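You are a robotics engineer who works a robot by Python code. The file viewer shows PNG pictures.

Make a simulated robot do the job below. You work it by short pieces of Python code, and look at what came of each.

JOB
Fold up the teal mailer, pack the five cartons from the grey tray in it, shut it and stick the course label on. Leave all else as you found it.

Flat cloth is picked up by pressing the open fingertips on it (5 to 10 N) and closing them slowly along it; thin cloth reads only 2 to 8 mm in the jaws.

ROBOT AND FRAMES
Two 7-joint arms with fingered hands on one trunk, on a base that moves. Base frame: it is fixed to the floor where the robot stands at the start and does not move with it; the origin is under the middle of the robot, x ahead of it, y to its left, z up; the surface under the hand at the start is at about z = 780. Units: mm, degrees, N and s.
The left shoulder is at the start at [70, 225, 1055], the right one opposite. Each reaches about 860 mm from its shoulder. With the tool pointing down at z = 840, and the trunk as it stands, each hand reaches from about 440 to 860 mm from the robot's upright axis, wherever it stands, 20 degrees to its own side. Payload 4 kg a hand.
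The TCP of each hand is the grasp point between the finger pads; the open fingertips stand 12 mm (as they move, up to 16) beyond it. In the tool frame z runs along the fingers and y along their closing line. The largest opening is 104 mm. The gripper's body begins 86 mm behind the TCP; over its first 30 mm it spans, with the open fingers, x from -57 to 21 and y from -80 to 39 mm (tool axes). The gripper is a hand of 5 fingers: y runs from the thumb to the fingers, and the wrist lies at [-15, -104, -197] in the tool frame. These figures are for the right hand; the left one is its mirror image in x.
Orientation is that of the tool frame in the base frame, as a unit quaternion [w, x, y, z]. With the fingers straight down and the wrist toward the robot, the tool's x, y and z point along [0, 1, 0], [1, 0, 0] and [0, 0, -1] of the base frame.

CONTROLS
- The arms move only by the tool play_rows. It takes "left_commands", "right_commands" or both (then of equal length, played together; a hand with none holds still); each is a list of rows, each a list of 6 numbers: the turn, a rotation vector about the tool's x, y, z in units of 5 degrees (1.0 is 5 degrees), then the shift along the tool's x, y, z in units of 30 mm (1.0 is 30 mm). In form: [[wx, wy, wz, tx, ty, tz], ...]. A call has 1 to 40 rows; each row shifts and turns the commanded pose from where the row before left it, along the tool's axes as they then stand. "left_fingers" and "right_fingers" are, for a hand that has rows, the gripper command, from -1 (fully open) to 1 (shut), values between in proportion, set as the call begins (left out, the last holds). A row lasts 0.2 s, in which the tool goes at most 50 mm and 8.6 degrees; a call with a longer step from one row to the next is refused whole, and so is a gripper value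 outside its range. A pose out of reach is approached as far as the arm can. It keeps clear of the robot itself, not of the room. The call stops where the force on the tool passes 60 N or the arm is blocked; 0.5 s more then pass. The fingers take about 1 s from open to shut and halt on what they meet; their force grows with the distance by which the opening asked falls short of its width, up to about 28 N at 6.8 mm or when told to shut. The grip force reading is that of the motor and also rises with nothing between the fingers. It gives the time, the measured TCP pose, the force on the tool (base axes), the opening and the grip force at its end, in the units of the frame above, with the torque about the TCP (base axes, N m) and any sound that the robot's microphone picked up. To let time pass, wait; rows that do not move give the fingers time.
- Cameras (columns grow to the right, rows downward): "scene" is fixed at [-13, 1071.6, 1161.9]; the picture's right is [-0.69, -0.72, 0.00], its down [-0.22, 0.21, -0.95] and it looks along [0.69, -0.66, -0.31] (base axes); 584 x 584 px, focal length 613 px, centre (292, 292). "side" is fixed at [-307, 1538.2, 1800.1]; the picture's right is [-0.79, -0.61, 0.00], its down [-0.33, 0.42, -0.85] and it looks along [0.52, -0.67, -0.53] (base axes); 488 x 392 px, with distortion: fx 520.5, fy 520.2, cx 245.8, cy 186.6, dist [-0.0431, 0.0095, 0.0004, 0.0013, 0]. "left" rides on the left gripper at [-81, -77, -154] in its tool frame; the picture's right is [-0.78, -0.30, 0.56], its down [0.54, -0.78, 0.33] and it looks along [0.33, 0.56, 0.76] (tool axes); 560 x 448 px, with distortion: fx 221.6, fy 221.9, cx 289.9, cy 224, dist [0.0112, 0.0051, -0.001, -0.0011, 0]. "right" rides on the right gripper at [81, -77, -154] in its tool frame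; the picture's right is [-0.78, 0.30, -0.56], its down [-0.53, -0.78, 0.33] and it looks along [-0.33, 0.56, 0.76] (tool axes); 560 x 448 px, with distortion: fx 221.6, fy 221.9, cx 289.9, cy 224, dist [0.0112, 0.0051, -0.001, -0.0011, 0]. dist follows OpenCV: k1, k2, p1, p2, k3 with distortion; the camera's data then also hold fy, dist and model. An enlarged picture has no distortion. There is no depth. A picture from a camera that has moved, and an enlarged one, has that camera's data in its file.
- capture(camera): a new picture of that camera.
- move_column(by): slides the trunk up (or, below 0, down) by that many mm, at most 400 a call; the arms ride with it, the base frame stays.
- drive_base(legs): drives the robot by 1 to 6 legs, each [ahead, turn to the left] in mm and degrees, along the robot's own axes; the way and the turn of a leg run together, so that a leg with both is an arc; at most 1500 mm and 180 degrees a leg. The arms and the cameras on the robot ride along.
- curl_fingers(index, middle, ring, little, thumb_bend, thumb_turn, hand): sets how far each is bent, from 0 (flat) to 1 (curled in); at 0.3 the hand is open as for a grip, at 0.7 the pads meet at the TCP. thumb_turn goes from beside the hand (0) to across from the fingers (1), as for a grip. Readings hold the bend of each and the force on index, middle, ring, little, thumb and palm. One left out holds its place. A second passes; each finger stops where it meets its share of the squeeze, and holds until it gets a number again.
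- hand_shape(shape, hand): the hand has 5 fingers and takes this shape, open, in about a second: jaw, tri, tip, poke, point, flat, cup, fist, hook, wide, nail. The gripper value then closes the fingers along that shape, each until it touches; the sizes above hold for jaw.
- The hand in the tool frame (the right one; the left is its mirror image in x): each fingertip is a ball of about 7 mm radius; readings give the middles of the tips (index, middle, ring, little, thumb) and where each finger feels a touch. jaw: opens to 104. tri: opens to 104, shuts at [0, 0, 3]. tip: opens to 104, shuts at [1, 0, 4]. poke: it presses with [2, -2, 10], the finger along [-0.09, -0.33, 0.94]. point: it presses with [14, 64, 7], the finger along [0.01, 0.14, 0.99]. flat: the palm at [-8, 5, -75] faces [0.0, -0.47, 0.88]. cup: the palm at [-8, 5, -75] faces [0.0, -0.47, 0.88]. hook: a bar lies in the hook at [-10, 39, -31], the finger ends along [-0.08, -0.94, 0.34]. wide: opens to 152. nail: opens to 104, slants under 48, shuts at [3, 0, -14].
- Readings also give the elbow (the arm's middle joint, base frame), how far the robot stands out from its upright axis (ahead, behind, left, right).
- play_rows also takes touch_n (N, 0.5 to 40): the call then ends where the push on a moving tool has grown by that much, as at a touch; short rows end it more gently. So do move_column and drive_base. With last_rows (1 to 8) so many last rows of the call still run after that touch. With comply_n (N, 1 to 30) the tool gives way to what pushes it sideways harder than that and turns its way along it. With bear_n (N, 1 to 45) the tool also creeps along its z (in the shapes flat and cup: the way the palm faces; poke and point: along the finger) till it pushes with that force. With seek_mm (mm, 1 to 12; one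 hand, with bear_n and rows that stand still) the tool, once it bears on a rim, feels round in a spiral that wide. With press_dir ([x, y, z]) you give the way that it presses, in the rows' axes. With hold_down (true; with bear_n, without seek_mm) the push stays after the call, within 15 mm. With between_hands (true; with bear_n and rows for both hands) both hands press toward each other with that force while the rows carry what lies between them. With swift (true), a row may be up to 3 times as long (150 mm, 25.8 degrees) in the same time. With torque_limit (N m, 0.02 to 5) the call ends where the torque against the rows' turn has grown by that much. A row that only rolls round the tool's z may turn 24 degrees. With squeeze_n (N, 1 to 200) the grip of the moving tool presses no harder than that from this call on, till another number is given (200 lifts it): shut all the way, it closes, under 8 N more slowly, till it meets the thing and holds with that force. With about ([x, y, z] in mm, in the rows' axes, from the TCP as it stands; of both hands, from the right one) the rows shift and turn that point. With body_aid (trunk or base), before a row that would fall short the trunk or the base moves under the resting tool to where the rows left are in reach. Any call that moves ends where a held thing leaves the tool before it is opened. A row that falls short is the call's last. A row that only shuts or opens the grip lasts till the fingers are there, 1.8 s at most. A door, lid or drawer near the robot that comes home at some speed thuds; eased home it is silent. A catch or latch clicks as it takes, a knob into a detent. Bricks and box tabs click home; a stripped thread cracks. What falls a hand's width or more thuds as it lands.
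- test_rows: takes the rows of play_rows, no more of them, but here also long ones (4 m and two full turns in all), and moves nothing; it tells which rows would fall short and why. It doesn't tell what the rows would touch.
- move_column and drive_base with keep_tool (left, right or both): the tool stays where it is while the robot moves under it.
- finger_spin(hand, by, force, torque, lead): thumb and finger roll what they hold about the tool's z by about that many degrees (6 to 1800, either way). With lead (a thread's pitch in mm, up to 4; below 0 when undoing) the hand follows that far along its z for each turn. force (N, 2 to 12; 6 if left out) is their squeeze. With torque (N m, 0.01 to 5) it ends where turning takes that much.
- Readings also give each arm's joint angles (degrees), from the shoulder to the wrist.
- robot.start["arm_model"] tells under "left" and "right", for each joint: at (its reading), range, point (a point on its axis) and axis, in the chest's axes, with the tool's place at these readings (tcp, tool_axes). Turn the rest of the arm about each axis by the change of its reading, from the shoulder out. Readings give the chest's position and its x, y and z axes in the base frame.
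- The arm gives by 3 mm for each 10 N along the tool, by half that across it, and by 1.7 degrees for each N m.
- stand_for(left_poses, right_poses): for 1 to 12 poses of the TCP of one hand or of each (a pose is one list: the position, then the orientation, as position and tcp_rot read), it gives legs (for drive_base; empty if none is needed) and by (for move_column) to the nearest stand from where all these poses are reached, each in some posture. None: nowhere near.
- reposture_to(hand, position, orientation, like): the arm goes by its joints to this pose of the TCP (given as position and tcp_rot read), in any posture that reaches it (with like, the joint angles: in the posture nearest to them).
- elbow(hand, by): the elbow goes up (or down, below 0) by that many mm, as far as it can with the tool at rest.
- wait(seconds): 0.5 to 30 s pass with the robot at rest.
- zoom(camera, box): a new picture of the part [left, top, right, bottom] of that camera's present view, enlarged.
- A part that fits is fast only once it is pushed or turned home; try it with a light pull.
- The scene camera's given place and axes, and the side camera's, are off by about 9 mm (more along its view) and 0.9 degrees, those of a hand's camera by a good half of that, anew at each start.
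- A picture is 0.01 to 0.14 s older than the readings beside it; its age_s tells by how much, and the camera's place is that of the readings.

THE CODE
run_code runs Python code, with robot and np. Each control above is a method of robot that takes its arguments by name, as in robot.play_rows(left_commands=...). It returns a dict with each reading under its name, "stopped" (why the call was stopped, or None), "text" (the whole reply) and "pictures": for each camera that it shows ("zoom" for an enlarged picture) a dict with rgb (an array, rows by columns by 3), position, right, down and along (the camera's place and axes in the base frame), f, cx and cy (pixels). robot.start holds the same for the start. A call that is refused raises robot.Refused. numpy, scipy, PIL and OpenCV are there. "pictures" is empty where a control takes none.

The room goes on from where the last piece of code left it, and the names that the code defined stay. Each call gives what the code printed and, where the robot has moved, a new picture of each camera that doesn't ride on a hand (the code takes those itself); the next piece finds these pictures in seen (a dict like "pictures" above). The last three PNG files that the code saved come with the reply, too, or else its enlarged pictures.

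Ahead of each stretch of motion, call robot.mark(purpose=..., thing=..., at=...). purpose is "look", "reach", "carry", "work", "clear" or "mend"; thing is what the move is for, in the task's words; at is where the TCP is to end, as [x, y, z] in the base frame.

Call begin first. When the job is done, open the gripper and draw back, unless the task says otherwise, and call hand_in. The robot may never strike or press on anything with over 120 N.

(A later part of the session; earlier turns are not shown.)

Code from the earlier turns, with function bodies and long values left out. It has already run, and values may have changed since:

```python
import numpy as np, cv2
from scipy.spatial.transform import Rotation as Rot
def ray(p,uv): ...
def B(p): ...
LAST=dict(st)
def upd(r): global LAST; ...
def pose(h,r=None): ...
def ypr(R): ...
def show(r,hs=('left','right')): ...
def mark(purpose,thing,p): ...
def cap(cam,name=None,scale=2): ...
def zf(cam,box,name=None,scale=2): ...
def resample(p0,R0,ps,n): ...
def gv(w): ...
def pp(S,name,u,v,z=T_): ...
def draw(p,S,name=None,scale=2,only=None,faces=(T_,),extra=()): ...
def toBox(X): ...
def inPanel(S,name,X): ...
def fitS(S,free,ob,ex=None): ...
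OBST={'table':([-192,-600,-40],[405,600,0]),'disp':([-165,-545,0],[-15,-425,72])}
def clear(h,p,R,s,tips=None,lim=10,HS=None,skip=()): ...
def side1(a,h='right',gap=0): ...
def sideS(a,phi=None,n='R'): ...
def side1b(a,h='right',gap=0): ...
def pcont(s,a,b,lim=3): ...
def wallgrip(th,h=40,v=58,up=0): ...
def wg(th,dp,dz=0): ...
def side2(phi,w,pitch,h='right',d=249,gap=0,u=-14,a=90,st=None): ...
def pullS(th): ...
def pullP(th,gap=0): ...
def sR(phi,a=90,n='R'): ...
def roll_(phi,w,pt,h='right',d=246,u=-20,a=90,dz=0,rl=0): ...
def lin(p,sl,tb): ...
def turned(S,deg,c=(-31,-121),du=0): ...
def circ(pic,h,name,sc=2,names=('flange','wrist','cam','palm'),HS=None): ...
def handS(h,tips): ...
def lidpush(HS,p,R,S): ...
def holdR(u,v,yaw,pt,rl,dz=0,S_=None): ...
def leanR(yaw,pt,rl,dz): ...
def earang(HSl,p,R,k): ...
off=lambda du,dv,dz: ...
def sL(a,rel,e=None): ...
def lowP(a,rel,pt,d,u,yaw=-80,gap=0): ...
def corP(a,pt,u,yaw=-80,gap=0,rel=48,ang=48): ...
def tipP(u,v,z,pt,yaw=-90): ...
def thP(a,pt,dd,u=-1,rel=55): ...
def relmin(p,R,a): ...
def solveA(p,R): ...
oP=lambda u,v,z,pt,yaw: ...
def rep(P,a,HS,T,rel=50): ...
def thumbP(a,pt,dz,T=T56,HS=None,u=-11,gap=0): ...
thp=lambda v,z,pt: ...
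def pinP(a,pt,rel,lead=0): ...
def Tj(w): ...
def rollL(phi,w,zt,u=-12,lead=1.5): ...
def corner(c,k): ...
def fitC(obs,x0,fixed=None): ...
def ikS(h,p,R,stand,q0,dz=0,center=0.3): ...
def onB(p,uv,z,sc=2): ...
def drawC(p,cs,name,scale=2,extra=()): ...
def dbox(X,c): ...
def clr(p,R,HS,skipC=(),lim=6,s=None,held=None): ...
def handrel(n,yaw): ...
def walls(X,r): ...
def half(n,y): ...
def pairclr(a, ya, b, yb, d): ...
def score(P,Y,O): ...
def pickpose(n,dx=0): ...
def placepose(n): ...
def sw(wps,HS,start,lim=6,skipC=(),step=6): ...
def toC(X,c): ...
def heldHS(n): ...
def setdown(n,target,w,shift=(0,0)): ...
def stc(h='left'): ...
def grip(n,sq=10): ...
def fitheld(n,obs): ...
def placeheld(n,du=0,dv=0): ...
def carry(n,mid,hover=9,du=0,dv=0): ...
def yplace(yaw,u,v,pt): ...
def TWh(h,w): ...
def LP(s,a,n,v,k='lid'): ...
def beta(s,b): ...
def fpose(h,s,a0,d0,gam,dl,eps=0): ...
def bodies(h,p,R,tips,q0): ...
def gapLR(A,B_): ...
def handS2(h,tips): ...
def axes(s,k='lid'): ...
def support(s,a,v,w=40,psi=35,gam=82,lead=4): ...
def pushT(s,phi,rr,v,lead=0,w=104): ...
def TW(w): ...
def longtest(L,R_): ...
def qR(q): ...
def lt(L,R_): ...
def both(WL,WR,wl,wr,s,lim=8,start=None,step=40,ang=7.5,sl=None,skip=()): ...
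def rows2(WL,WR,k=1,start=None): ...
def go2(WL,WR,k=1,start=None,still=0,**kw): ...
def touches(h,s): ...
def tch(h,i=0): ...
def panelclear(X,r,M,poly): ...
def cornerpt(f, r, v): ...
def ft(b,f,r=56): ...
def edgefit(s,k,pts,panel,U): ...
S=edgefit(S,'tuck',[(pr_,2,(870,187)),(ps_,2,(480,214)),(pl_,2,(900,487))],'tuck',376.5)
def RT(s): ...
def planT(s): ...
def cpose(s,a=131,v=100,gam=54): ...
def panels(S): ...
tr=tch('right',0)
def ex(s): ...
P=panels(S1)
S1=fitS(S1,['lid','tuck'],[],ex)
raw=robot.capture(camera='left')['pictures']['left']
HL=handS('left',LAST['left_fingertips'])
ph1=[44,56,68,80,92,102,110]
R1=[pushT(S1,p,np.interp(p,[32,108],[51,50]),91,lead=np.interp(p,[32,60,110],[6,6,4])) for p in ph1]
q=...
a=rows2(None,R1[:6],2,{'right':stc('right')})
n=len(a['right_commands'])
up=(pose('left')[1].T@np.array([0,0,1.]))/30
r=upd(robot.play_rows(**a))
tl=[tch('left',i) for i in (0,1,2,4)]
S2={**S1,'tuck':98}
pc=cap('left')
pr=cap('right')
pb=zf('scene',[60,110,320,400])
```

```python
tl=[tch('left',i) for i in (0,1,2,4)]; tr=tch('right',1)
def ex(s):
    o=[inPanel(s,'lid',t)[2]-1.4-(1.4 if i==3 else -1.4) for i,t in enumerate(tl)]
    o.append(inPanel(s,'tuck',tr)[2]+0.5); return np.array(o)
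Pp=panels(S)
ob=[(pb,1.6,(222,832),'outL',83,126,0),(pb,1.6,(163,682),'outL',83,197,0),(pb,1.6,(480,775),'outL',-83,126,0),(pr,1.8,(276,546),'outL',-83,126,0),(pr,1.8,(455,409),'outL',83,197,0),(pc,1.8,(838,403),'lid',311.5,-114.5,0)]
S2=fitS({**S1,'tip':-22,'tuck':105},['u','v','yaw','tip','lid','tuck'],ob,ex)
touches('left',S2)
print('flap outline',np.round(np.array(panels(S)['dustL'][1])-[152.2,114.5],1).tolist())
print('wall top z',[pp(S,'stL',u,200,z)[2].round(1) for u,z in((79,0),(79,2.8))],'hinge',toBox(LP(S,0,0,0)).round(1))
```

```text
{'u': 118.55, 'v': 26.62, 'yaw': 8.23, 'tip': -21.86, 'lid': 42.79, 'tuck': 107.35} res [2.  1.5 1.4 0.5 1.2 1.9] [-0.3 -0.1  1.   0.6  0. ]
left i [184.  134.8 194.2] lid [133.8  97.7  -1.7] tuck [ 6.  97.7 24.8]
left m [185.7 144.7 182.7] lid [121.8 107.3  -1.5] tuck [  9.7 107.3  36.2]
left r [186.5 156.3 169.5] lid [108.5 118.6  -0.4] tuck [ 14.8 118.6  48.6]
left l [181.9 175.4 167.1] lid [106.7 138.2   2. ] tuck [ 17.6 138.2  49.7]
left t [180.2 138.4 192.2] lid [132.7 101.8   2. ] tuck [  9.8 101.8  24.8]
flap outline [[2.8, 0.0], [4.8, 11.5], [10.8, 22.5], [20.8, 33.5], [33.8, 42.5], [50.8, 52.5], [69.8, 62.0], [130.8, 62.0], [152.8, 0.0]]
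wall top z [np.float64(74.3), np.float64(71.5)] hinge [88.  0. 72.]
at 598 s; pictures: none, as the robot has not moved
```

```python
SF={**S2,'tip':0,'lid':22.5,'tuck':54}
# flap clearance over the side wall top versus lid angle
poly=np.array(panels(S)['dustL'][1]); pts=np.vstack([np.linspace(a,b,12) for a,b in zip(poly[:-1],poly[1:])])
for b in (73,76,78,80,82,84,86):
    worst=99
    for th in range(0,97,4):
        s={**beta(SF,b),'dustL':th}; M=panels(s)['dustL'][0]; Mi=np.linalg.inv(panels(s)['base'][0])
        for zz in (0,2.8):
            X=np.array([(Mi@M@[u,v,zz,1])[:3] for u,v in pts]); m=(X[:,1]>118)&(X[:,1]<127)&(X[:,0]<83)
            if m.any(): worst=min(worst,X[m,2].min()-74.3)
    print(b,round(worst,1),end=' | ')
def sdown(f): return {**S2,'tip':S2['tip']*(1-f),'lid':S2['lid']+(22.5-S2['lid'])*f,'tuck':54}
pL,RL=stc('left'); pL=pose('left')[0]; Mh=np.linalg.inv(panels(S2)['lid'][0])@np.r_[pL,1]
Rend=cpose(SF)[1]; rv=Rot.from_matrix(Rend@RL.T).as_rotvec(); print('\nrot',np.degrees(rv))
WL=[((panels(sdown(f))['lid'][0]@Mh)[:3],Rot.from_rotvec(rv*f).as_matrix()@RL) for f in (0.17,0.34,0.5,0.66,0.8,0.92,1)]
print([w[0].round(1) for w in WL])
FR=fpose('right',SF,118,31,33,0); FL=fpose('left',SF,118,31,33,0)
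print('FR',FR[0],ypr(FR[1]),'FL',FL[0],ypr(FL[1]))
```

```text
73 -0.9 | 76 -0.3 | 78 0.1 | 80 0.5 | 82 0.8 | 84 1.0 | 86 1.2 | 
rot [  1.8 -12.1   2.5]
[array([180.7, 140.4, 195.2]), array([175.7, 139.7, 196.7]), array([171. , 139. , 197.8]), array([166.2, 138.3, 198.7]), array([162. , 137.7, 199.2]), array([158.3, 137.2, 199.5]), array([155.9, 136.9, 199.6])]
FR [ 191.6 -111.8  187.6] [ 8.2 17.1 33. ] FL [149.4 180.  187.6] [  8.2  17.1 -33. ]
at 598 s; pictures: scene, side
```

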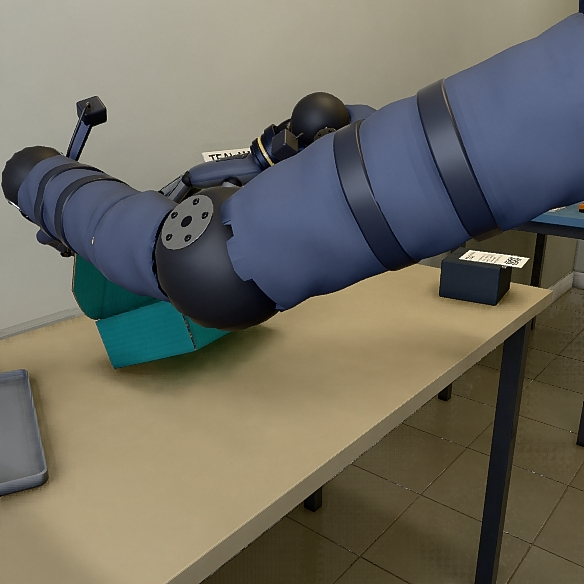

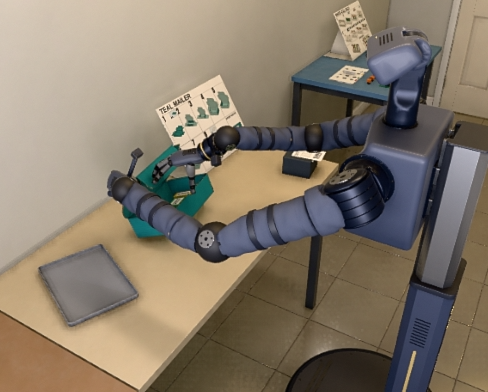

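```python
def back(P,d): return P[0]-P[1][:,2]*d,P[1]
def mid(R1,R2,f): return Rot.from_rotvec(Rot.from_matrix(R2@R1.T).as_rotvec()*f).as_matrix()@R1
pR,RR=pose('right')
U1=(pR+[-6,0,68],RR)
FRp=back(FR,45)
WR=[(np.array([80,60,285.]),mid(RR,FR[1],.15)),(np.array([100,0,295.]),mid(RR,FR[1],.4)),(np.array([130,-70,285.]),mid(RR,FR[1],.7)),(np.array([165,-125,255.]),mid(RR,FR[1],.95)),FRp]
print(OBST)
for f in (0.3,0.6,1):
    x=(pR+(U1[0]-pR)*f,RR); print(clear('right',*x,{**S2,'tuck':54},HS=handS2('right',TWh('right',104)),lim=8))
both(WL,WR,0,44,SF,lim=12,start={'right':U1},sl=lambda f:sdown(f),skip=())
print(lt([WL[0],WL[3],WL[-1],WL[-1],WL[-1],WL[-1]],[U1]+WR))
```

```text
{'table': ([-192, -600, -40], [405, 600, 0]), 'disp': ([-165, -545, 0], [-15, -425, 72])}
{'i2>tuck': -8.8, 'i3>tuck': -8.8, 'm3>tuck': -8.6, 'r3>tuck': -7.4, 'm2>tuck': -4.2, 'rT>tuck': -3.0, 'r2>tuck': 0.7, 'lT>tuck': 1.3, 'mT>tuck': 3.0, 'iT>tuck': 4.4, 'l3>tuck': 4.7}
{'iT>tuck': -2.7, 'mT>tuck': -1.3, 'i3>tuck': 2.7, 'rT>tuck': 4.7, 'm3>tuck': 5.4}
{}
rows 9 gap (87, 't1', 'iT', 0.3) q {'left': array([ 45.,  25., -30.,  69.,  73., -36.,  19.]), 'right': array([ 62.,  28., -46.,  60.,  79., -42.,   8.])}
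  left {'tT>lid': (-5.3, 9.0), 't2>dustL': (-4.6, 0.3), 't2>lid': (-4.3, 0.3), 'mT>lid': (-1.4, 2.7), 'rT>dustL': (-1.2, 0.3), 'iT>lid': (-0.7, 5.0), 'rT>lid': (0.2, 0.3), 'lT>dustL': (1.2, 0.3), 'mT>dustL': (2.7, 4.3), 'l3>dustL': (4.6, 0.3), 'i3>lid': (4.7, 5.3), 'm3>lid': (4.8, 4.7), 'tT>dustL': (4.9, 0.3), 'r3>dustL': (5.7, 0.3), 'm3>dustL': (5.8, 5.0), 't2>tuck': (6.5, 0.3), 'r3>lid': (7.5, 0.3), 'l2>dustL': (8.8, 4.7), 'i2>lid': (11.3, 5.7), 'i3>dustL': (11.4, 5.3), 'iT>dustL': (11.9, 5.3)}
  right {}
every row is in reach
at 598 s; pictures: scene, side
```

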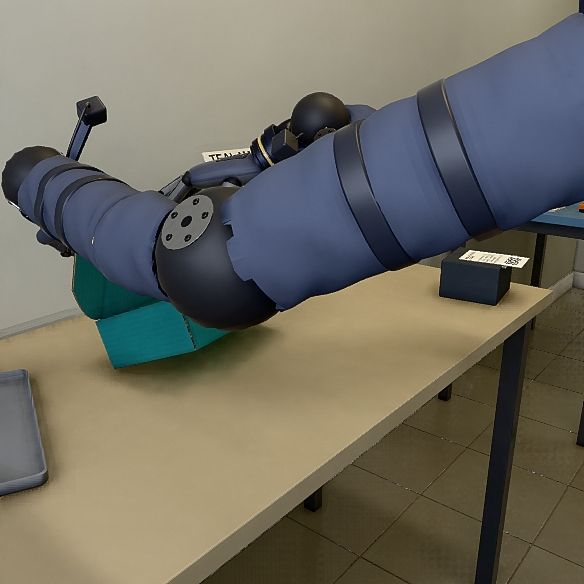

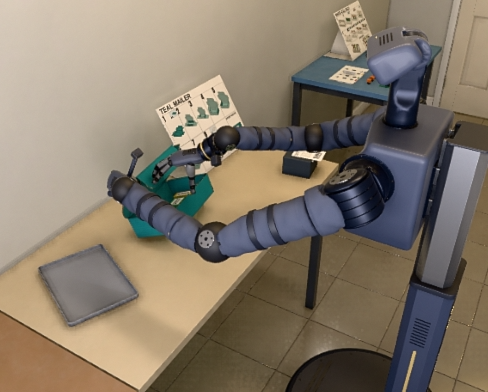

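```python
pa=zf('side',[95,100,245,260]); ps=cap('scene'); 
def tri2(obs):
    A=np.zeros((3,3)); b=np.zeros(3)
    for p,uv in obs:
        d=ray(p,np.array(uv,float)); d=d/np.linalg.norm(d); Q=np.eye(3)-np.outer(d,d); A+=Q; b+=Q@p['position']
    X=np.linalg.solve(A,b); return B(X).round(1),[np.linalg.norm(np.cross(X-p['position'],ray(p,np.array(uv,float)))).round(1) for p,uv in obs]
print('top-left',tri2([(pa,np.array([337,38])/1.6),(pb,np.array([504,137])/1.6),(pc,np.array([829,238])/1.8)]))
print('bottom-left',onB(pa,(482,322),0,1.6),'bottom-right',onB(pa,(702,157),0,1.6))
```

```text
top-left (array([ 365.2, -191.1,  266.8]), [np.float64(1.5), np.float64(1.4), np.float64(1.9)])
bottom-left [ 225.1 -202.7    0. ] bottom-right [ 218.1 -612.4    0. ]
at 598 s; pictures: 911_zoom.png
```

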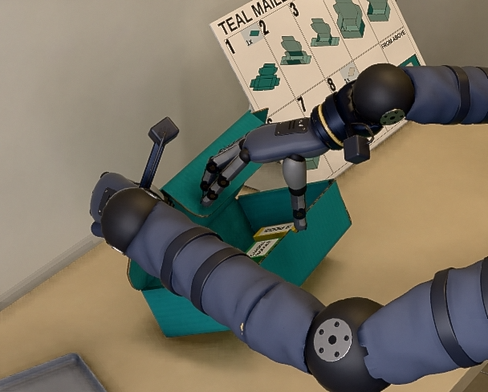

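```python
mark('clear','tuck flap of the teal mailer',U1[0])
r=go2(None,[(pR+[-3,0,25],RR),U1],2,start={'right':stc('right')})
mark('mend','teal mailer',WL[-1][0])
WR7=resample(*U1,WR,7)
r=go2(WL,WR7,2,start={'left':stc('left'),'right':stc('right')},still=1,right_fingers=gv(44))
touches('left',SF)
pc=cap('left'); pr=cap('right'); pb=zf('scene',[60,110,320,400])
draw(pb,SF,'b.png',1.6,only=['lid','tuck','dustR','dustL','outL','front']); draw(pc,SF,'a.png',1.8,only=['lid','tuck','dustR','dustL','stL','front','stR']); draw(pr,SF,'c.png',1.8,only=['lid','tuck','dustR','dustL','stL','front','stR','outR'])
```

```text
t 599.8 stopped: None | stand [-578.2    9.4    0.6] cz 1202.2
  right p [ 75.9  90.7 256.4] ypr [30.  17.7 -0.2] F [-1.2  0.4 -0.4] w 103.6 ff [0.0, 0.0, 0.0, 0.1, 0.0, 0.0] q [ 68.  10. -61.  84.  34. -64.  35.] el [-201. -259.  308.]
  > left_touch: [[-5.9, -1.1, 4.7], [10.9, -0.5, 4.6], [27.5, 0.0, 1.7], [42.7, -3.0, -11.8], [0.3, -4.0, 1.2]]
  > right joints allow a turn about the tool's z of: [90.0, -90.0]
t 603.8 stopped: None | stand [-578.2    9.4    0.6] cz 1201.1
  left p [155.1 136.3 200.8] ypr [  5.7  14.1 -53. ] F [1.  0.2 2.9] w 0.1 ff [15.4, 3.9, 3.2, 2.3, 23.6, 0.0] q [ 49.  29. -38.  70.  76. -33.  24.] el [-283.  385.  238.]
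  right p [ 185.2 -138.5  222.7] ypr [ 8.4 17.1 33.2] F [ 0.1 -0.  -0.5] w 44.6 ff [0.0, 0.0, 0.1, 0.1, 0.1, 0.0] q [ 60.  26. -38.  59.  74. -46.   6.] el [-242. -347.  281.]
  > left_touch: [[-7.7, 0.2, 5.2], [11.4, 0.7, 3.9], [27.0, -2.0, -0.4], [41.1, -3.5, -12.3], [-0.2, -3.2, 2.6]]
  > left joints allow a turn about the tool's z of: [0.0, -110.0]
  > right joints allow a turn about the tool's z of: [100.0, -40.0]
left i [155.5 127.5 203.8] lid [136.9  94.6  -3.3] tuck [-15.9  94.6  16.2]
left m [158.2 140.4 189.9] lid [122.2 106.9  -3.6] tuck [-24.7 106.9  27.9]
left r [156.7 153.1 179.6] lid [112.3 119.7  -0.9] tuck [-28.4 119.7  37.5]
left l [154.5 171.  175.3] lid [108.  137.7   0. ] tuck [-30.1 137.7  41.5]
left t [152.6 133.9 198.7] lid [132.5 101.3   0. ] tuck [-15.7 101.3  21.7]
at 604 s; pictures: scene, side, b.png, a.png, c.png
```

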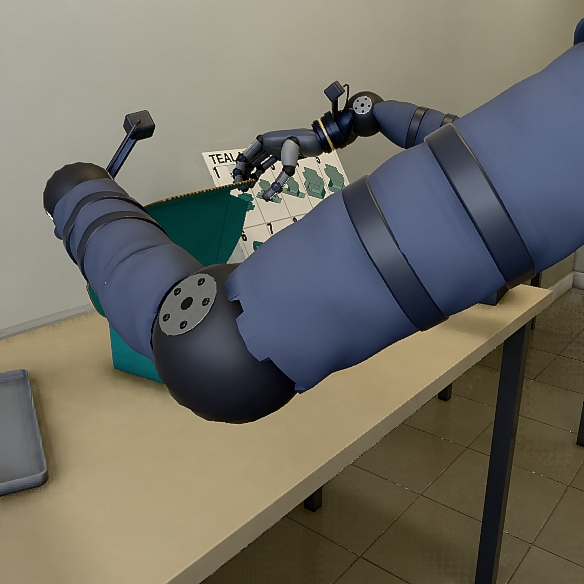

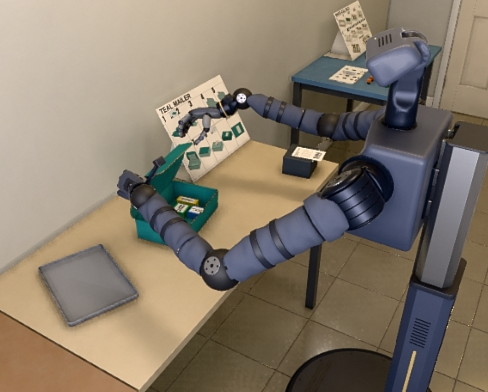

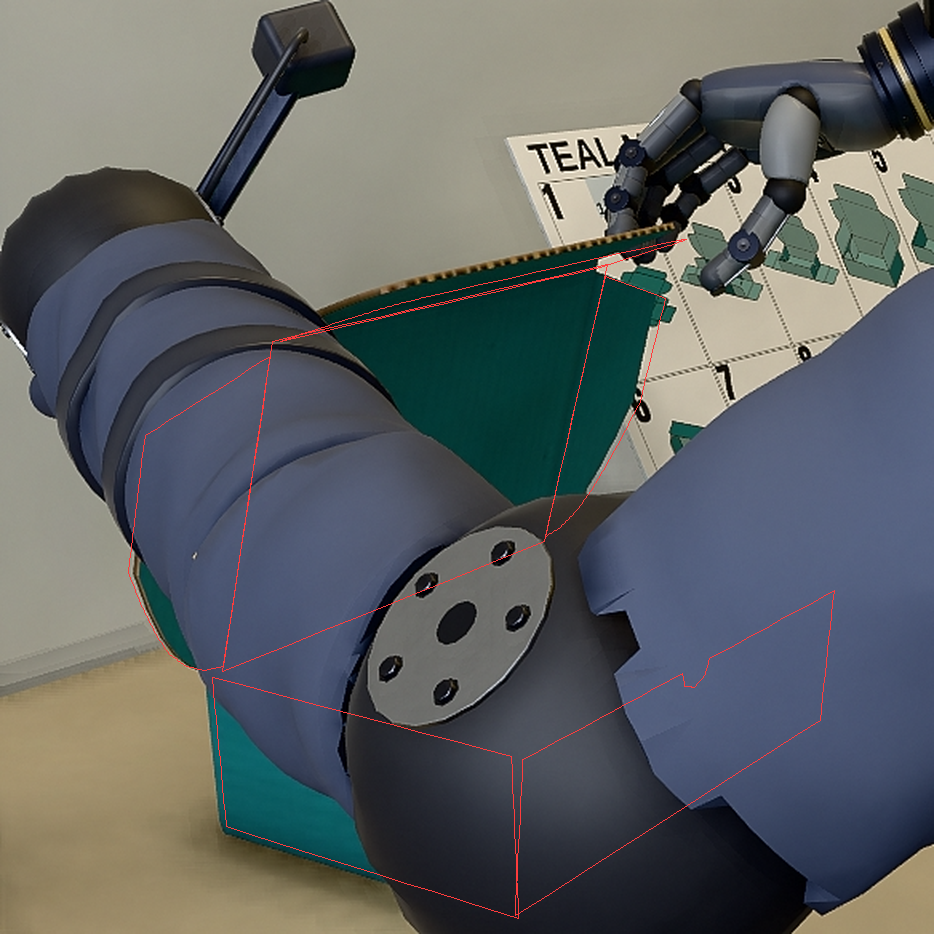

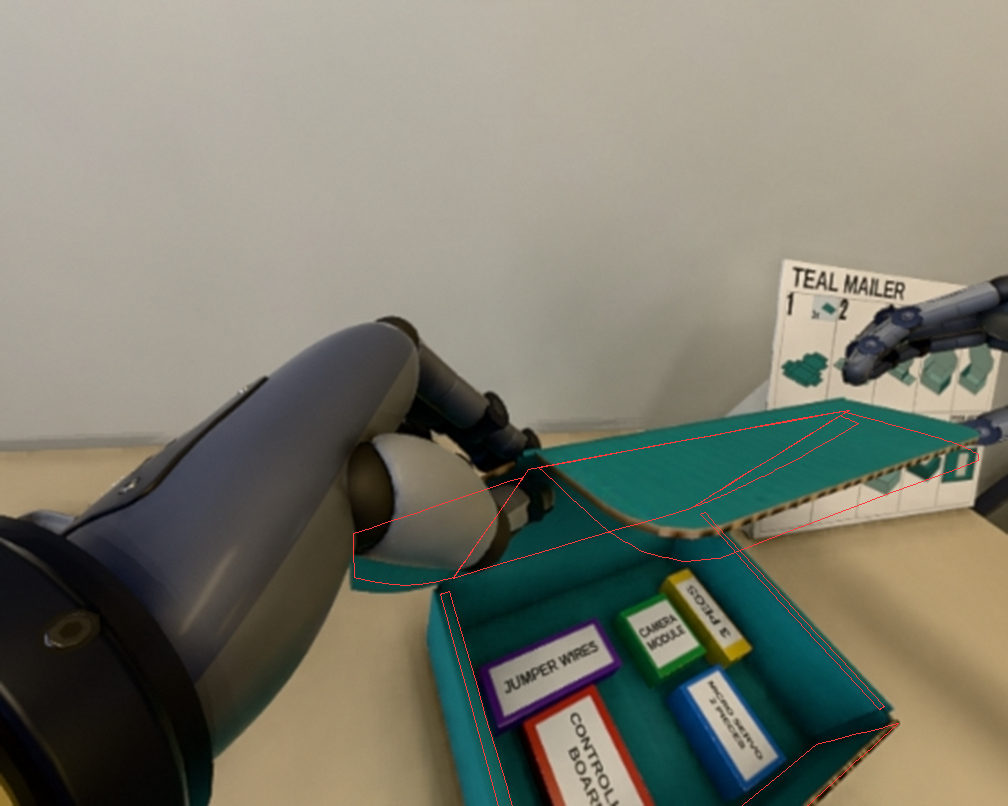

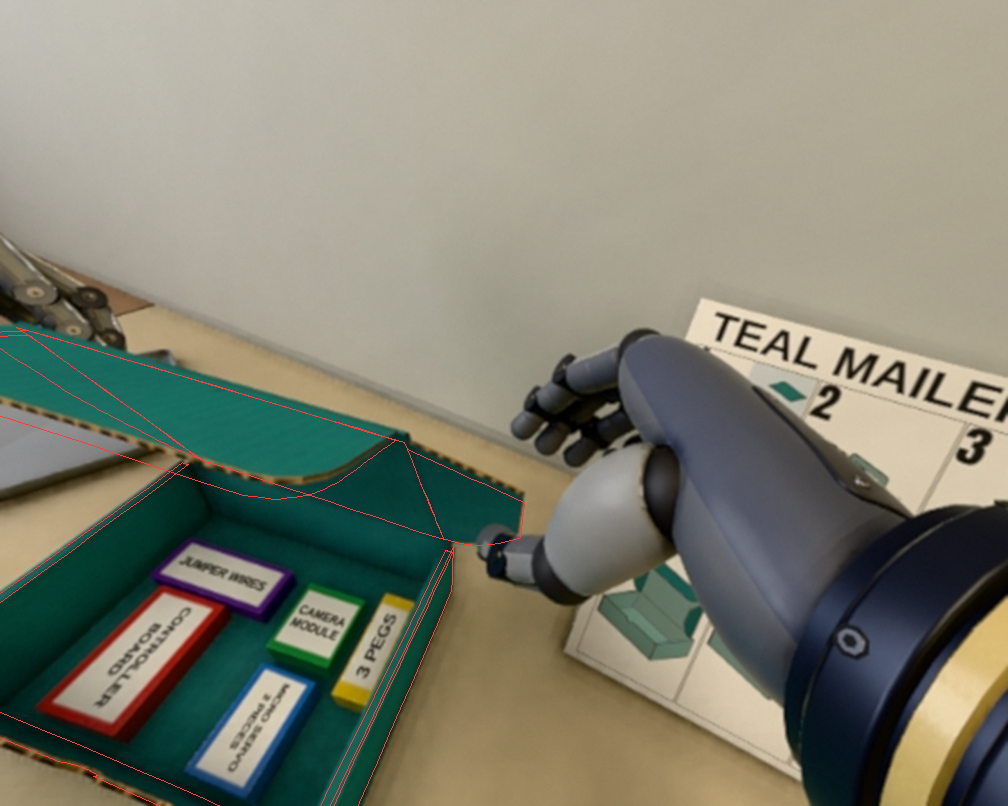

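```python
tl=[tch('left',i) for i in (0,1,2,4)]
def ex(s): return np.array([inPanel(s,'lid',t)[2]-1.4-(1.4 if i==3 else -1.4) for i,t in enumerate(tl)])
ob=[(pb,1.6,(224,832),'outL',83,126,0),(pr,1.8,(523,493),'dustR',283,-176.5,1.4),(pr,1.8,(408,441),'dustR',305,-114.5,1.4),(pc,1.8,(897,722),'front',-152,-123,0),(pr,1.8,(455,545),'outR',83,-197,0),(pr,1.8,(186,459),'outL',83,197,0),(pc,1.8,(846,400),'lid',311.5,-114.5,0)]
S=fitS(SF,['u','v','yaw','lid'],ob,ex)
S['tuck']=50
draw(pr,S,'c.png',1.8,only=['lid','tuck','dustR','dustL','stL','front','stR','outR']); draw(pc,S,'a.png',1.8,only=['lid','tuck','dustR','dustL','stL','front','stR'])
```

```text
{'u': 119.03, 'v': 26.99, 'yaw': 8.83, 'lid': 21.79} res [2.  1.6 1.1 1.7 1.  1.9 3.1] [-0.7 -1.2  1.2 -0.2]
at 604 s; pictures: c.png, a.png
```

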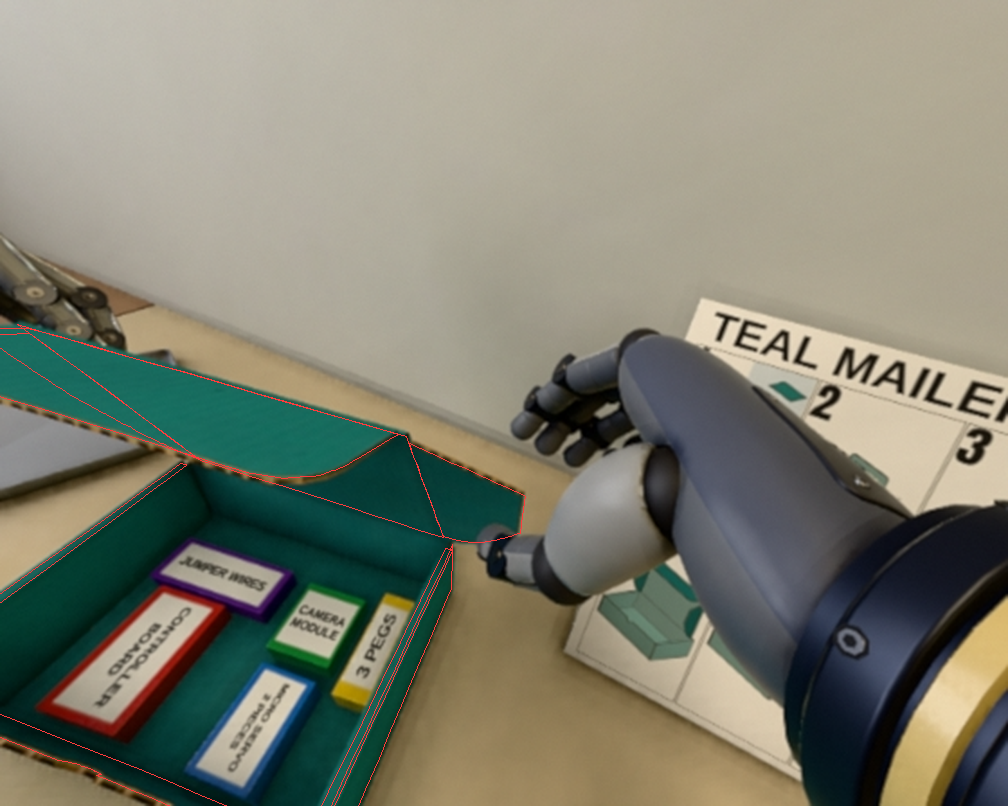

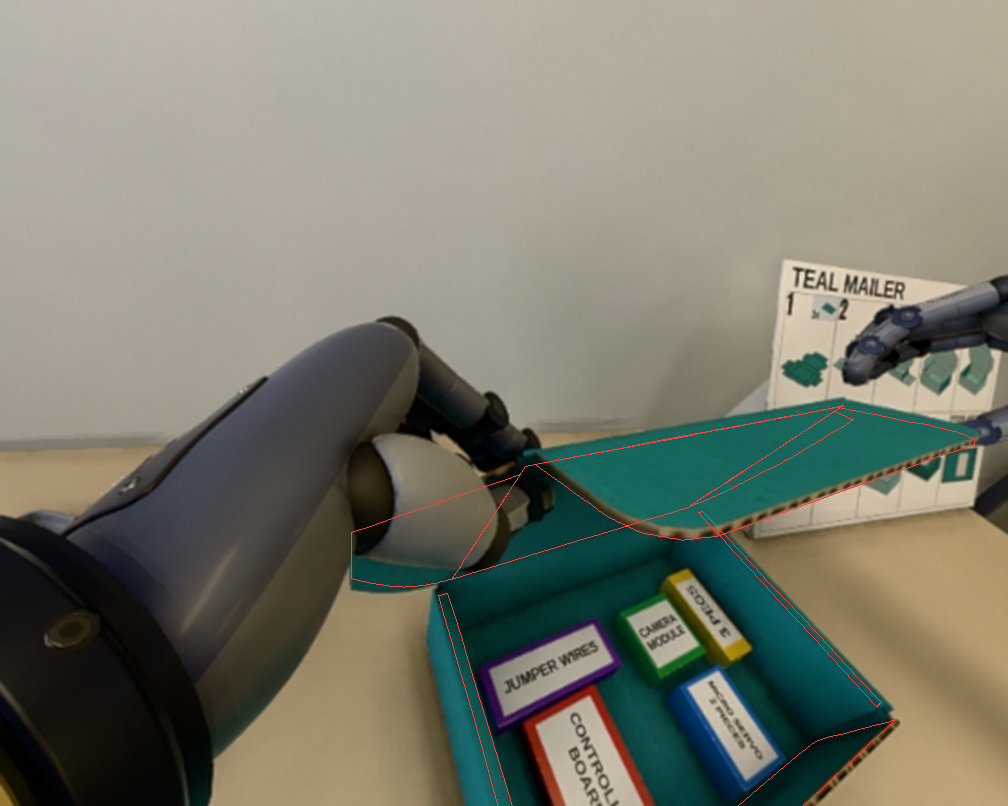

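```python
def planF(s,b0,gam=33,dl=12,eps=-8,a0=118,d0=31,seq=None):
    out=[]
    for th,b in seq or [(0,b0),(24,b0+2),(48,79),(72,82),(96,82),(96,70),(96,56),(96,42)]:
        ss={**beta(s,b),'dustL':th,'dustR':th,'tuck':50}; f=min(th/96,1)
        out.append((ss,[fpose(h,ss,a0,d0,gam,dl*f,eps*f*f) for h in ('left','right')]))
    return out
b0=180-S['back']-S['lid']; PF=planF(S,b0)
print(b0,lt([x[1][0] for x in PF],[x[1][1] for x in PF]))
q={h:np.array(LAST[h+'_joint angles']) for h in('left','right')}
for s,(L,Rr) in PF:
    bl=bodies('left',*L,TWh('left',2),q['left']); br=bodies('right',*Rr,TWh('right',2),q['right']); q={'left':bl[3],'right':br[3]}
    f=lambda h,x:{k:v for k,v in clear(h,*x,s,HS=handS2(h,TWh(h,2)),lim=9).items() if 'dust' not in k}
    print(s['dustL'],round(180-s['back']-s['lid']),L[0].round(),ypr(L[1]).round(),Rr[0].round(),ypr(Rr[1]).round(),gapLR(bl,br),'\n    ',q['left'].round(),q['right'].round(),f('left',L),f('right',Rr))
FL,FR=PF[0][1]
both([FL],[FR],44,44,S,lim=15)
```

```text
73.63 every row is in reach
0 74 [150. 181. 188.] [  9.  16. -33.] [ 195. -110.  188.] [ 9. 16. 33.] (267, 'iT', 'iT') 
     [ 51.  35. -45.  80.  44. -41.  49.] [ 59.  21. -39.  53.  74. -43.   2.] {} {}
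24 76 [141. 177. 186.] [ 31.  11. -38.] [ 186. -109.  186.] [-13.  11.  38.] (223, 'cam', 'cam') 
     [ 45.  28. -39.  88.  17. -57.  80.] [ 54.  24. -43.  70.  41. -43.  53.] {} {}
48 79 [139. 169. 186.] [ 51.   3. -41.] [ 181. -102.  186.] [-34.   3.  41.] (166, 'cam', 'cam') 
     [ 44.  18. -35.  88.   1. -75.  97.] [ 52.  18. -39.  75.  17. -59.  82.] {} {}
72 82 [140. 157. 187.] [ 71.  -4. -40.] [178. -91. 187.] [-53.  -4.  40.] (119, 'cam', 'cam') 
     [ 46.   7. -32.  81. -12. -89. 110.] [ 53.  10. -38.  73.   3. -75. 101.] {} {}
96 82 [140. 144. 187.] [ 89.  -9. -42.] [175. -78. 187.] [-71.  -9.  42.] (27, 'fore', 'fore') 
     [ 49.  -4. -28.  72. -24. -96. 124.] [ 54.   1. -36.  67.  -8. -85. 118.] {} {}
96 70 [118. 140. 174.] [ 87.  -7. -53.] [152. -81. 174.] [-70.  -7.  53.] (27, 'fore', 'fore') 
     [ 37.  -3. -29.  82. -36. -89. 129.] [ 42.   4. -35.  80. -19. -78. 124.] {} {}
96 56 [ 95. 137. 154.] [ 86.  -4. -67.] [130. -85. 154.] [-68.  -4.  67.] (27, 'fore', 'fore') 
     [ 26.  -3. -30.  86. -51. -77. 141.] [ 29.   3. -32.  86. -36. -63. 134.] {} {}
96 42 [ 78. 134. 129.] [ 86.  -0. -81.] [113. -87. 129.] [-68.  -0.  81.] (27, 'fore', 'fore') 
     [ 19.  -3. -32.  82. -70. -67. 161.] [ 19.  -1. -26.  82. -62. -45. 154.] {'lT>stL': 7.7} {'lT>stR': 7.7}
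rows 3 gap (250, 'iT', 'iT', 0.3) q {'left': array([ 50.,  33., -42.,  80.,  44., -42.,  47.]), 'right': array([ 59.,  21., -38.,  53.,  73., -44.,   2.])}
  left {}
  right {}
at 604 s; pictures: scene, side
```

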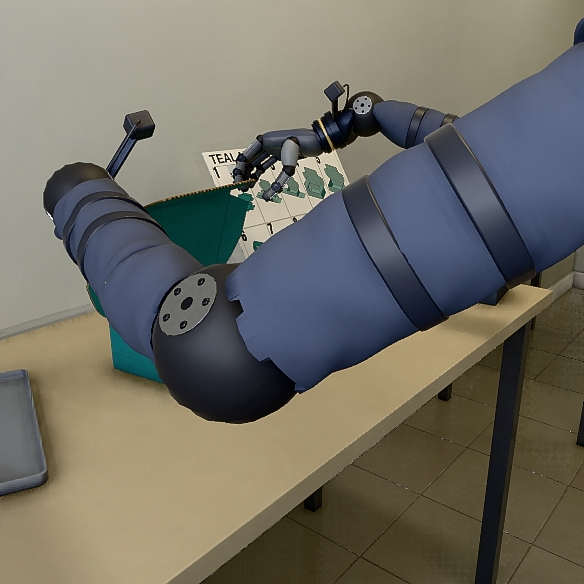

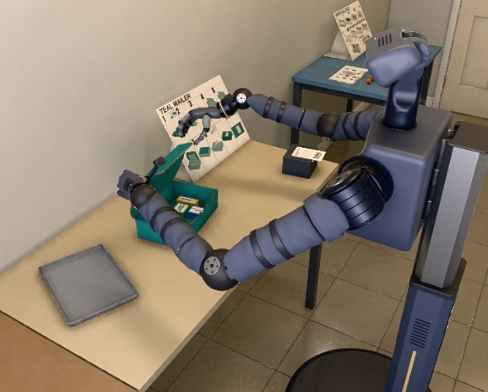

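```python
mark('reach','dust flaps of the teal mailer',FL[0])
sL=stc('left'); sR=stc('right')
WL=[sL]+resample(*sL,[FL],4); WR=resample(*sR,[FR],5)
r=go2(WL,WR,1,start={'left':sL,'right':sR},left_fingers=gv(40),right_fingers=gv(40))
pc=cap('left'); pr=cap('right')
draw(pr,S,'c.png',1.8,only=['lid','tuck','dustR','dustL','stL','front','stR','outR']); draw(pc,S,'a.png',1.8,only=['lid','tuck','dustR','dustL','stL','front','stR'])
```

```text
t 605.4 stopped: None | stand [-578.2    9.4    0.6] cz 1201.1
  left p [150.6 181.7 188.9] ypr [  8.9  16.7 -32.8] F [-0.5  0.4 -0.3] w 38.9 ff [0.1, 0.0, 0.0, 0.1, 0.0, 0.0] q [ 50.  33. -42.  80.  43. -42.  47.] el [-291.  404.  249.]
  right p [ 195.2 -109.6  186.8] ypr [ 8.6 16.4 32.7] F [ 0.1 -0.9  0.2] w 39.5 ff [0.1, 0.1, 0.0, 0.1, 0.1, 0.0] q [ 59.  21. -39.  53.  73. -43.   3.] el [-230. -320.  274.]
  > left joints allow a turn about the tool's z of: [20.0, -120.0]
  > right joints allow a turn about the tool's z of: [90.0, -30.0]
at 605 s; pictures: scene, side, c.png, a.png
```

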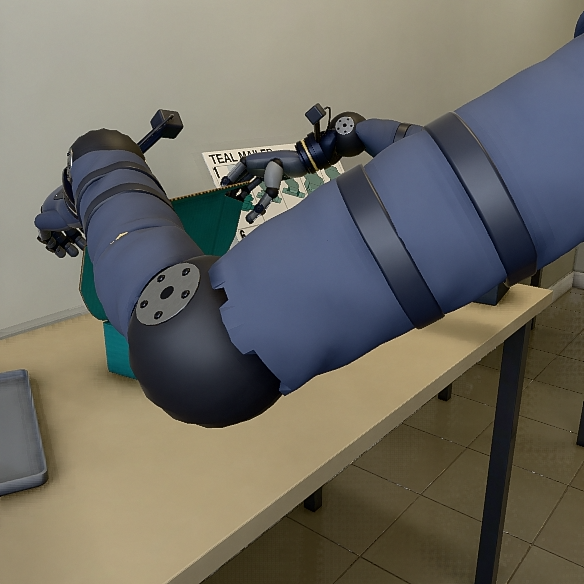

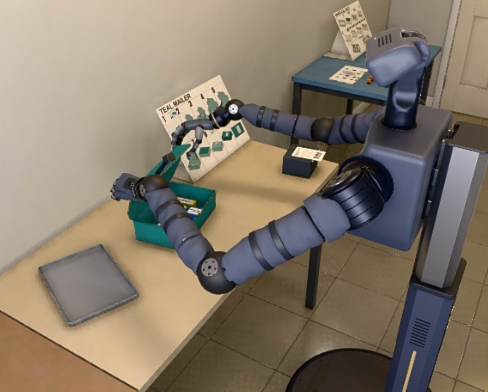

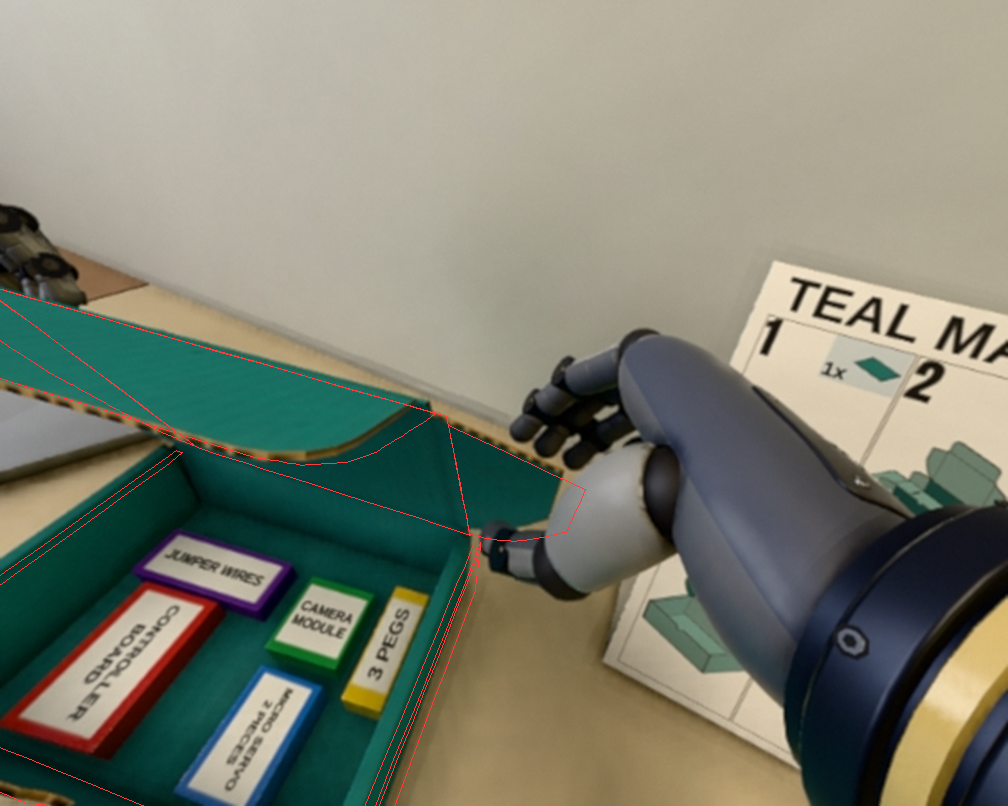

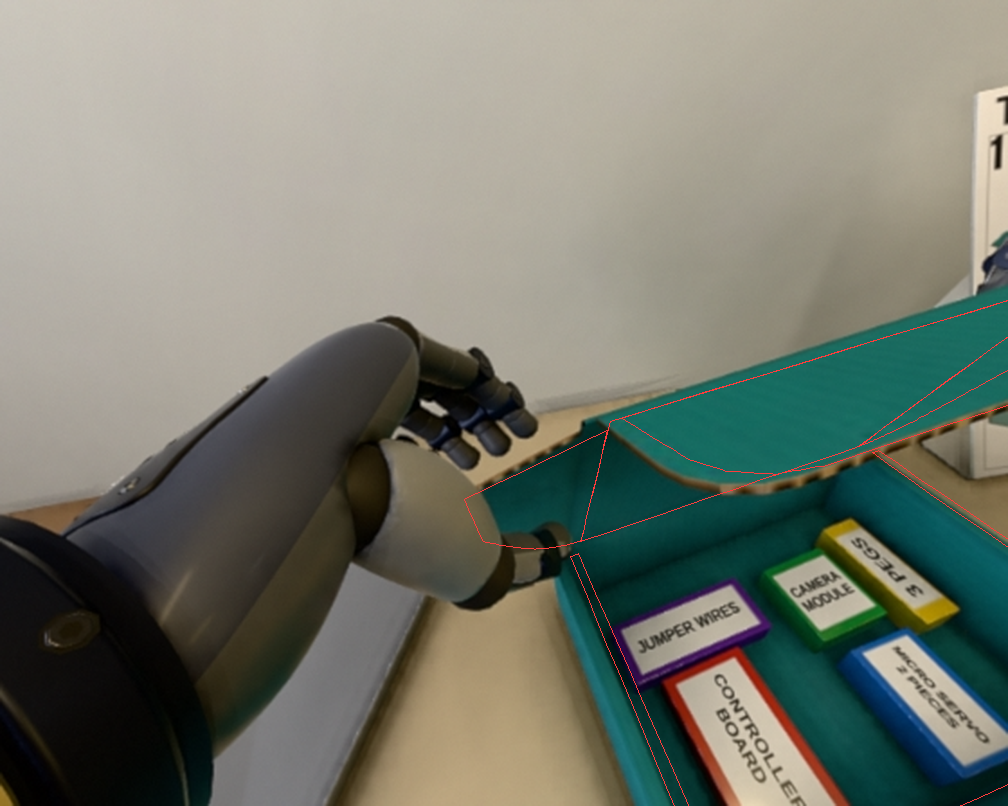

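```python
pb=zf('scene',[60,110,320,400],'b.png',1.6); pa=zf('side',[95,100,245,260],'a.png',1.6)
ob=[(pr,1.8,(561,472),'dustR',283,-176.5,1.4),(pr,1.8,(427,402),'lid',311.5,-114.5,1.4),(pc,1.8,(583,422),'lid',311.5,114.5,1.4),(pr,1.8,(473,534),'outR',83,-197,0),(pr,1.8,(165,436),'outL',83,197,0),(pc,1.8,(552,545),'outL',83,197,0)]
S3=fitS(S,['u','v','yaw','lid'],ob[:4])
draw(pr,S3,'c.png',1.8,only=['lid','tuck','dustR','dustL','stL','front','stR','outR']); draw(pc,S3,'a.png',1.8,only=['lid','tuck','dustR','dustL','stL','front','stR']); draw(pa,S3,'b.png',1.6,only=['lid','tuck','dustR','dustL','stL','front','stR','outL'])
```

```text
{'u': 120.75, 'v': 37.76, 'yaw': 9.29, 'lid': 21.98} res [1.5 0.2 1.1 0.5] []
at 605 s; pictures: c.png, a.png, b.png
```

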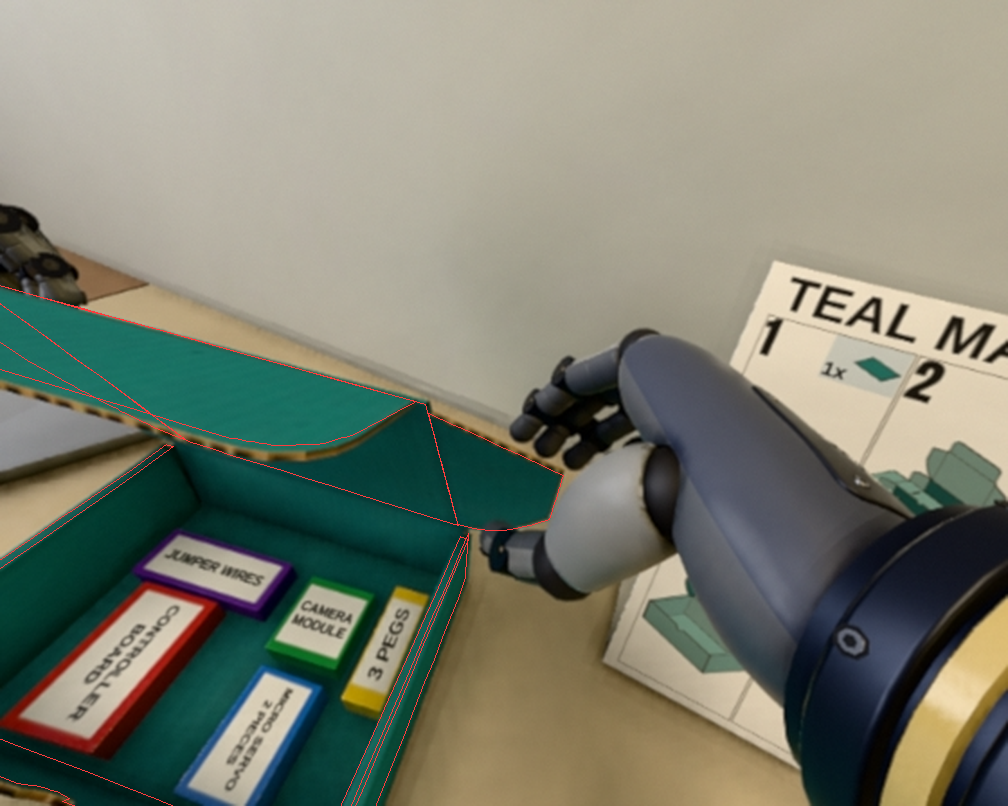

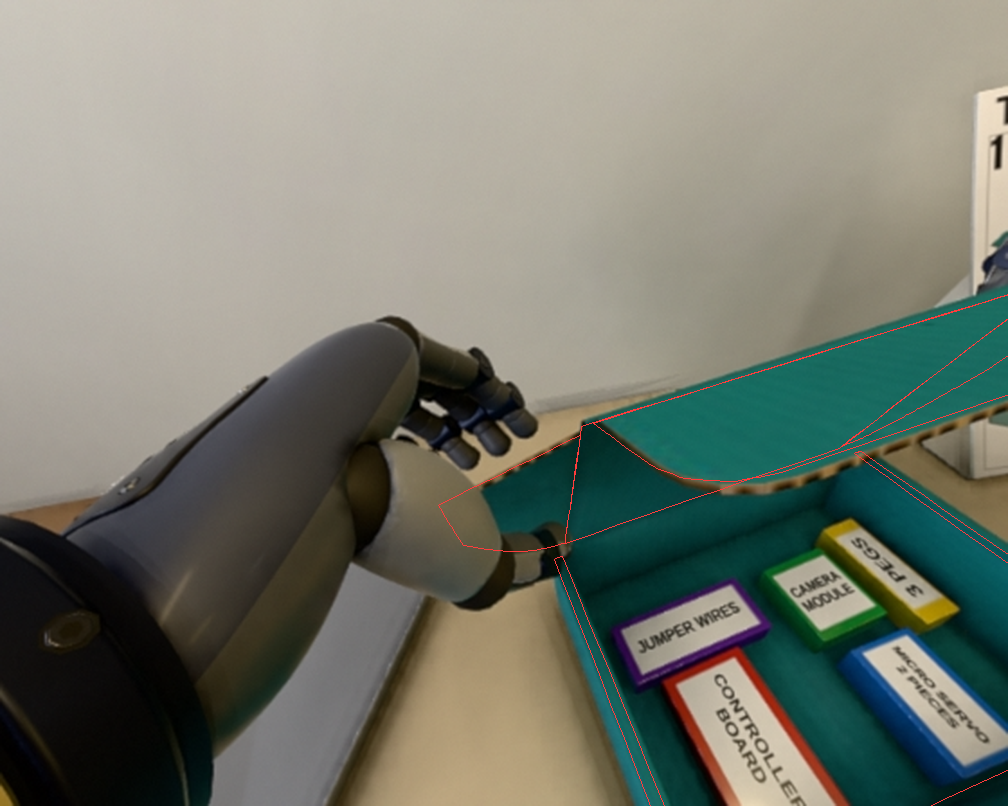

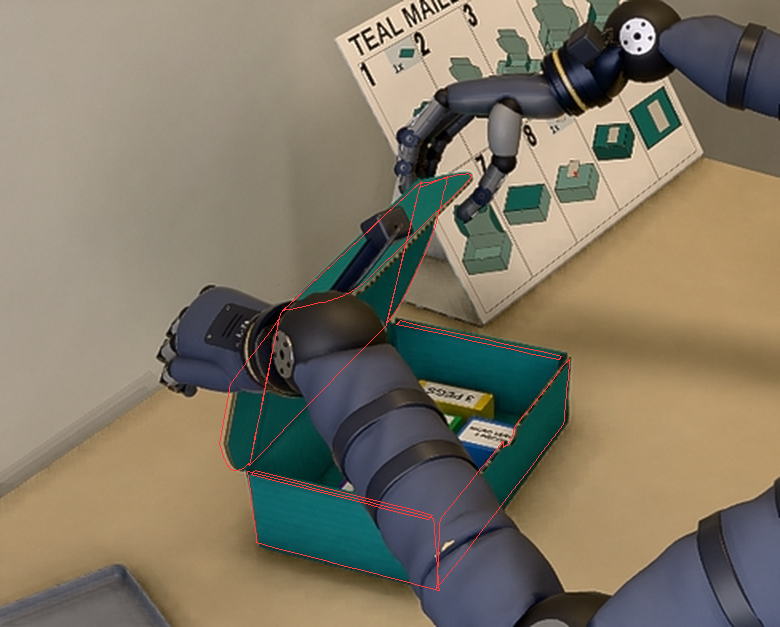

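```python
S={**S3,'tuck':51}; b0=180-S['back']-S['lid']; PF=planF(S,b0)
t=lt([x[1][0] for x in PF],[x[1][1] for x in PF]); print(b0,t)
FL,FR=PF[0][1]
if 'every row' in t:
    mark('reach','dust flaps of the teal mailer',FL[0])
    r=go2([FL],[FR],2,start={'left':stc('left'),'right':stc('right')})
    r=upd(robot.play_rows(left_commands=[[0]*6]*2,right_commands=[[0]*6]*2,left_fingers=1,right_fingers=1,squeeze_n=200)); show(r)
    def ftouch(h,s):
        k='dustL' if h=='left' else 'dustR'; p,R=pose(h); T=LAST[h+'_touch']; T=eval(T.replace('-,','None,').replace('-]','None]')) if isinstance(T,str) else T
        print(h,[('imrlt'[i],((inPanel(s,k,p+R@np.array(t,float))*[1,1 if h=='left' else -1,1])-[152.2,114.5,1.4]).round(1).tolist()) for i,t in enumerate(T) if t is not None and not isinstance(t,str)])
    ftouch('left',S); ftouch('right',S)
    pc=cap('left'); pr=cap('right')
    draw(pr,S,'c.png',1.8,only=['lid','tuck','dustR','dustL','stL','front','stR','outR']); draw(pc,S,'a.png',1.8,only=['lid','tuck','dustR','dustL','stL','front','stR'])
```

```text
73.44 every row is in reach
t 606.3 stopped: None | stand [-578.2    9.4    0.6] cz 1201.1
  left p [149.8 192.9 188.7] ypr [  8.9  16.7 -32.8] F [-0.9  0.   0. ] w 38.9 ff [0.0, 0.0, 0.1, 0.1, 0.1, 0.0] q [ 49.  34. -42.  80.  45. -42.  45.] el [-293.  411.  254.]
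  right p [198.  -99.2 187.8] ypr [ 9.3 16.3 33.1] F [ 0.3  0.1 -0.4] w 39.5 ff [0.0, 0.0, 0.0, 0.0, 0.0, 0.1] q [ 60.  19. -39.  51.  74. -43.   1.] el [-228. -309.  277.]
  > left joints allow a turn about the tool's z of: [20.0, -120.0]
  > right joints allow a turn about the tool's z of: [90.0, -30.0]
t 608.7 stopped: None | stand [-578.2    9.4    0.6] cz 1202.4
  left p [150.1 192.5 188.7] ypr [  9.2  16.7 -32.9] F [0.9 0.2 1.1] w 0.1 ff [16.9, 4.8, 3.7, 0.0, 24.5, 0.0] q [ 50.  34. -42.  80.  44. -41.  46.] el [-290.  410.  256.]
  right p [197.5 -98.7 188.2] ypr [ 9.4 16.7 33.3] F [0.1 1.8 0. ] w 0.2 ff [13.8, 7.1, 3.2, 0.0, 23.9, 0.0] q [ 60.  19. -39.  51.  74. -43.   1.] el [-226. -312.  276.]
  > left_mean force: [0.12, -0.44, 0.25]
  > left_touch: [[-6.4, 1.0, 4.4], [11.2, -1.4, 2.2], [27.5, -1.3, -0.2], -, [-0.6, -2.3, 1.5]]
  > right_mean force: [0.2, 0.11, 0.18]
  > right_touch: [[5.3, 2.6, 2.3], [-9.4, 0.1, 2.9], [-27.6, -1.9, 0.4], -, [0.0, -1.3, 2.0]]
  > left joints allow a turn about the tool's z of: [20.0, -120.0]
  > right joints allow a turn about the tool's z of: [90.0, -30.0]
left [('i', [121.4, 25.7, -1.6]), ('m', [113.6, 41.7, 0.8]), ('r', [106.8, 56.7, 0.6]), ('t', [120.7, 32.2, 1.7])]
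right [('i', [122.2, 26.8, -2.8]), ('m', [113.6, 38.8, -0.4]), ('r', [105.7, 55.4, 1.6]), ('t', [119.5, 31.4, 1.0])]
at 609 s; pictures: scene, side, c.png, a.png
```

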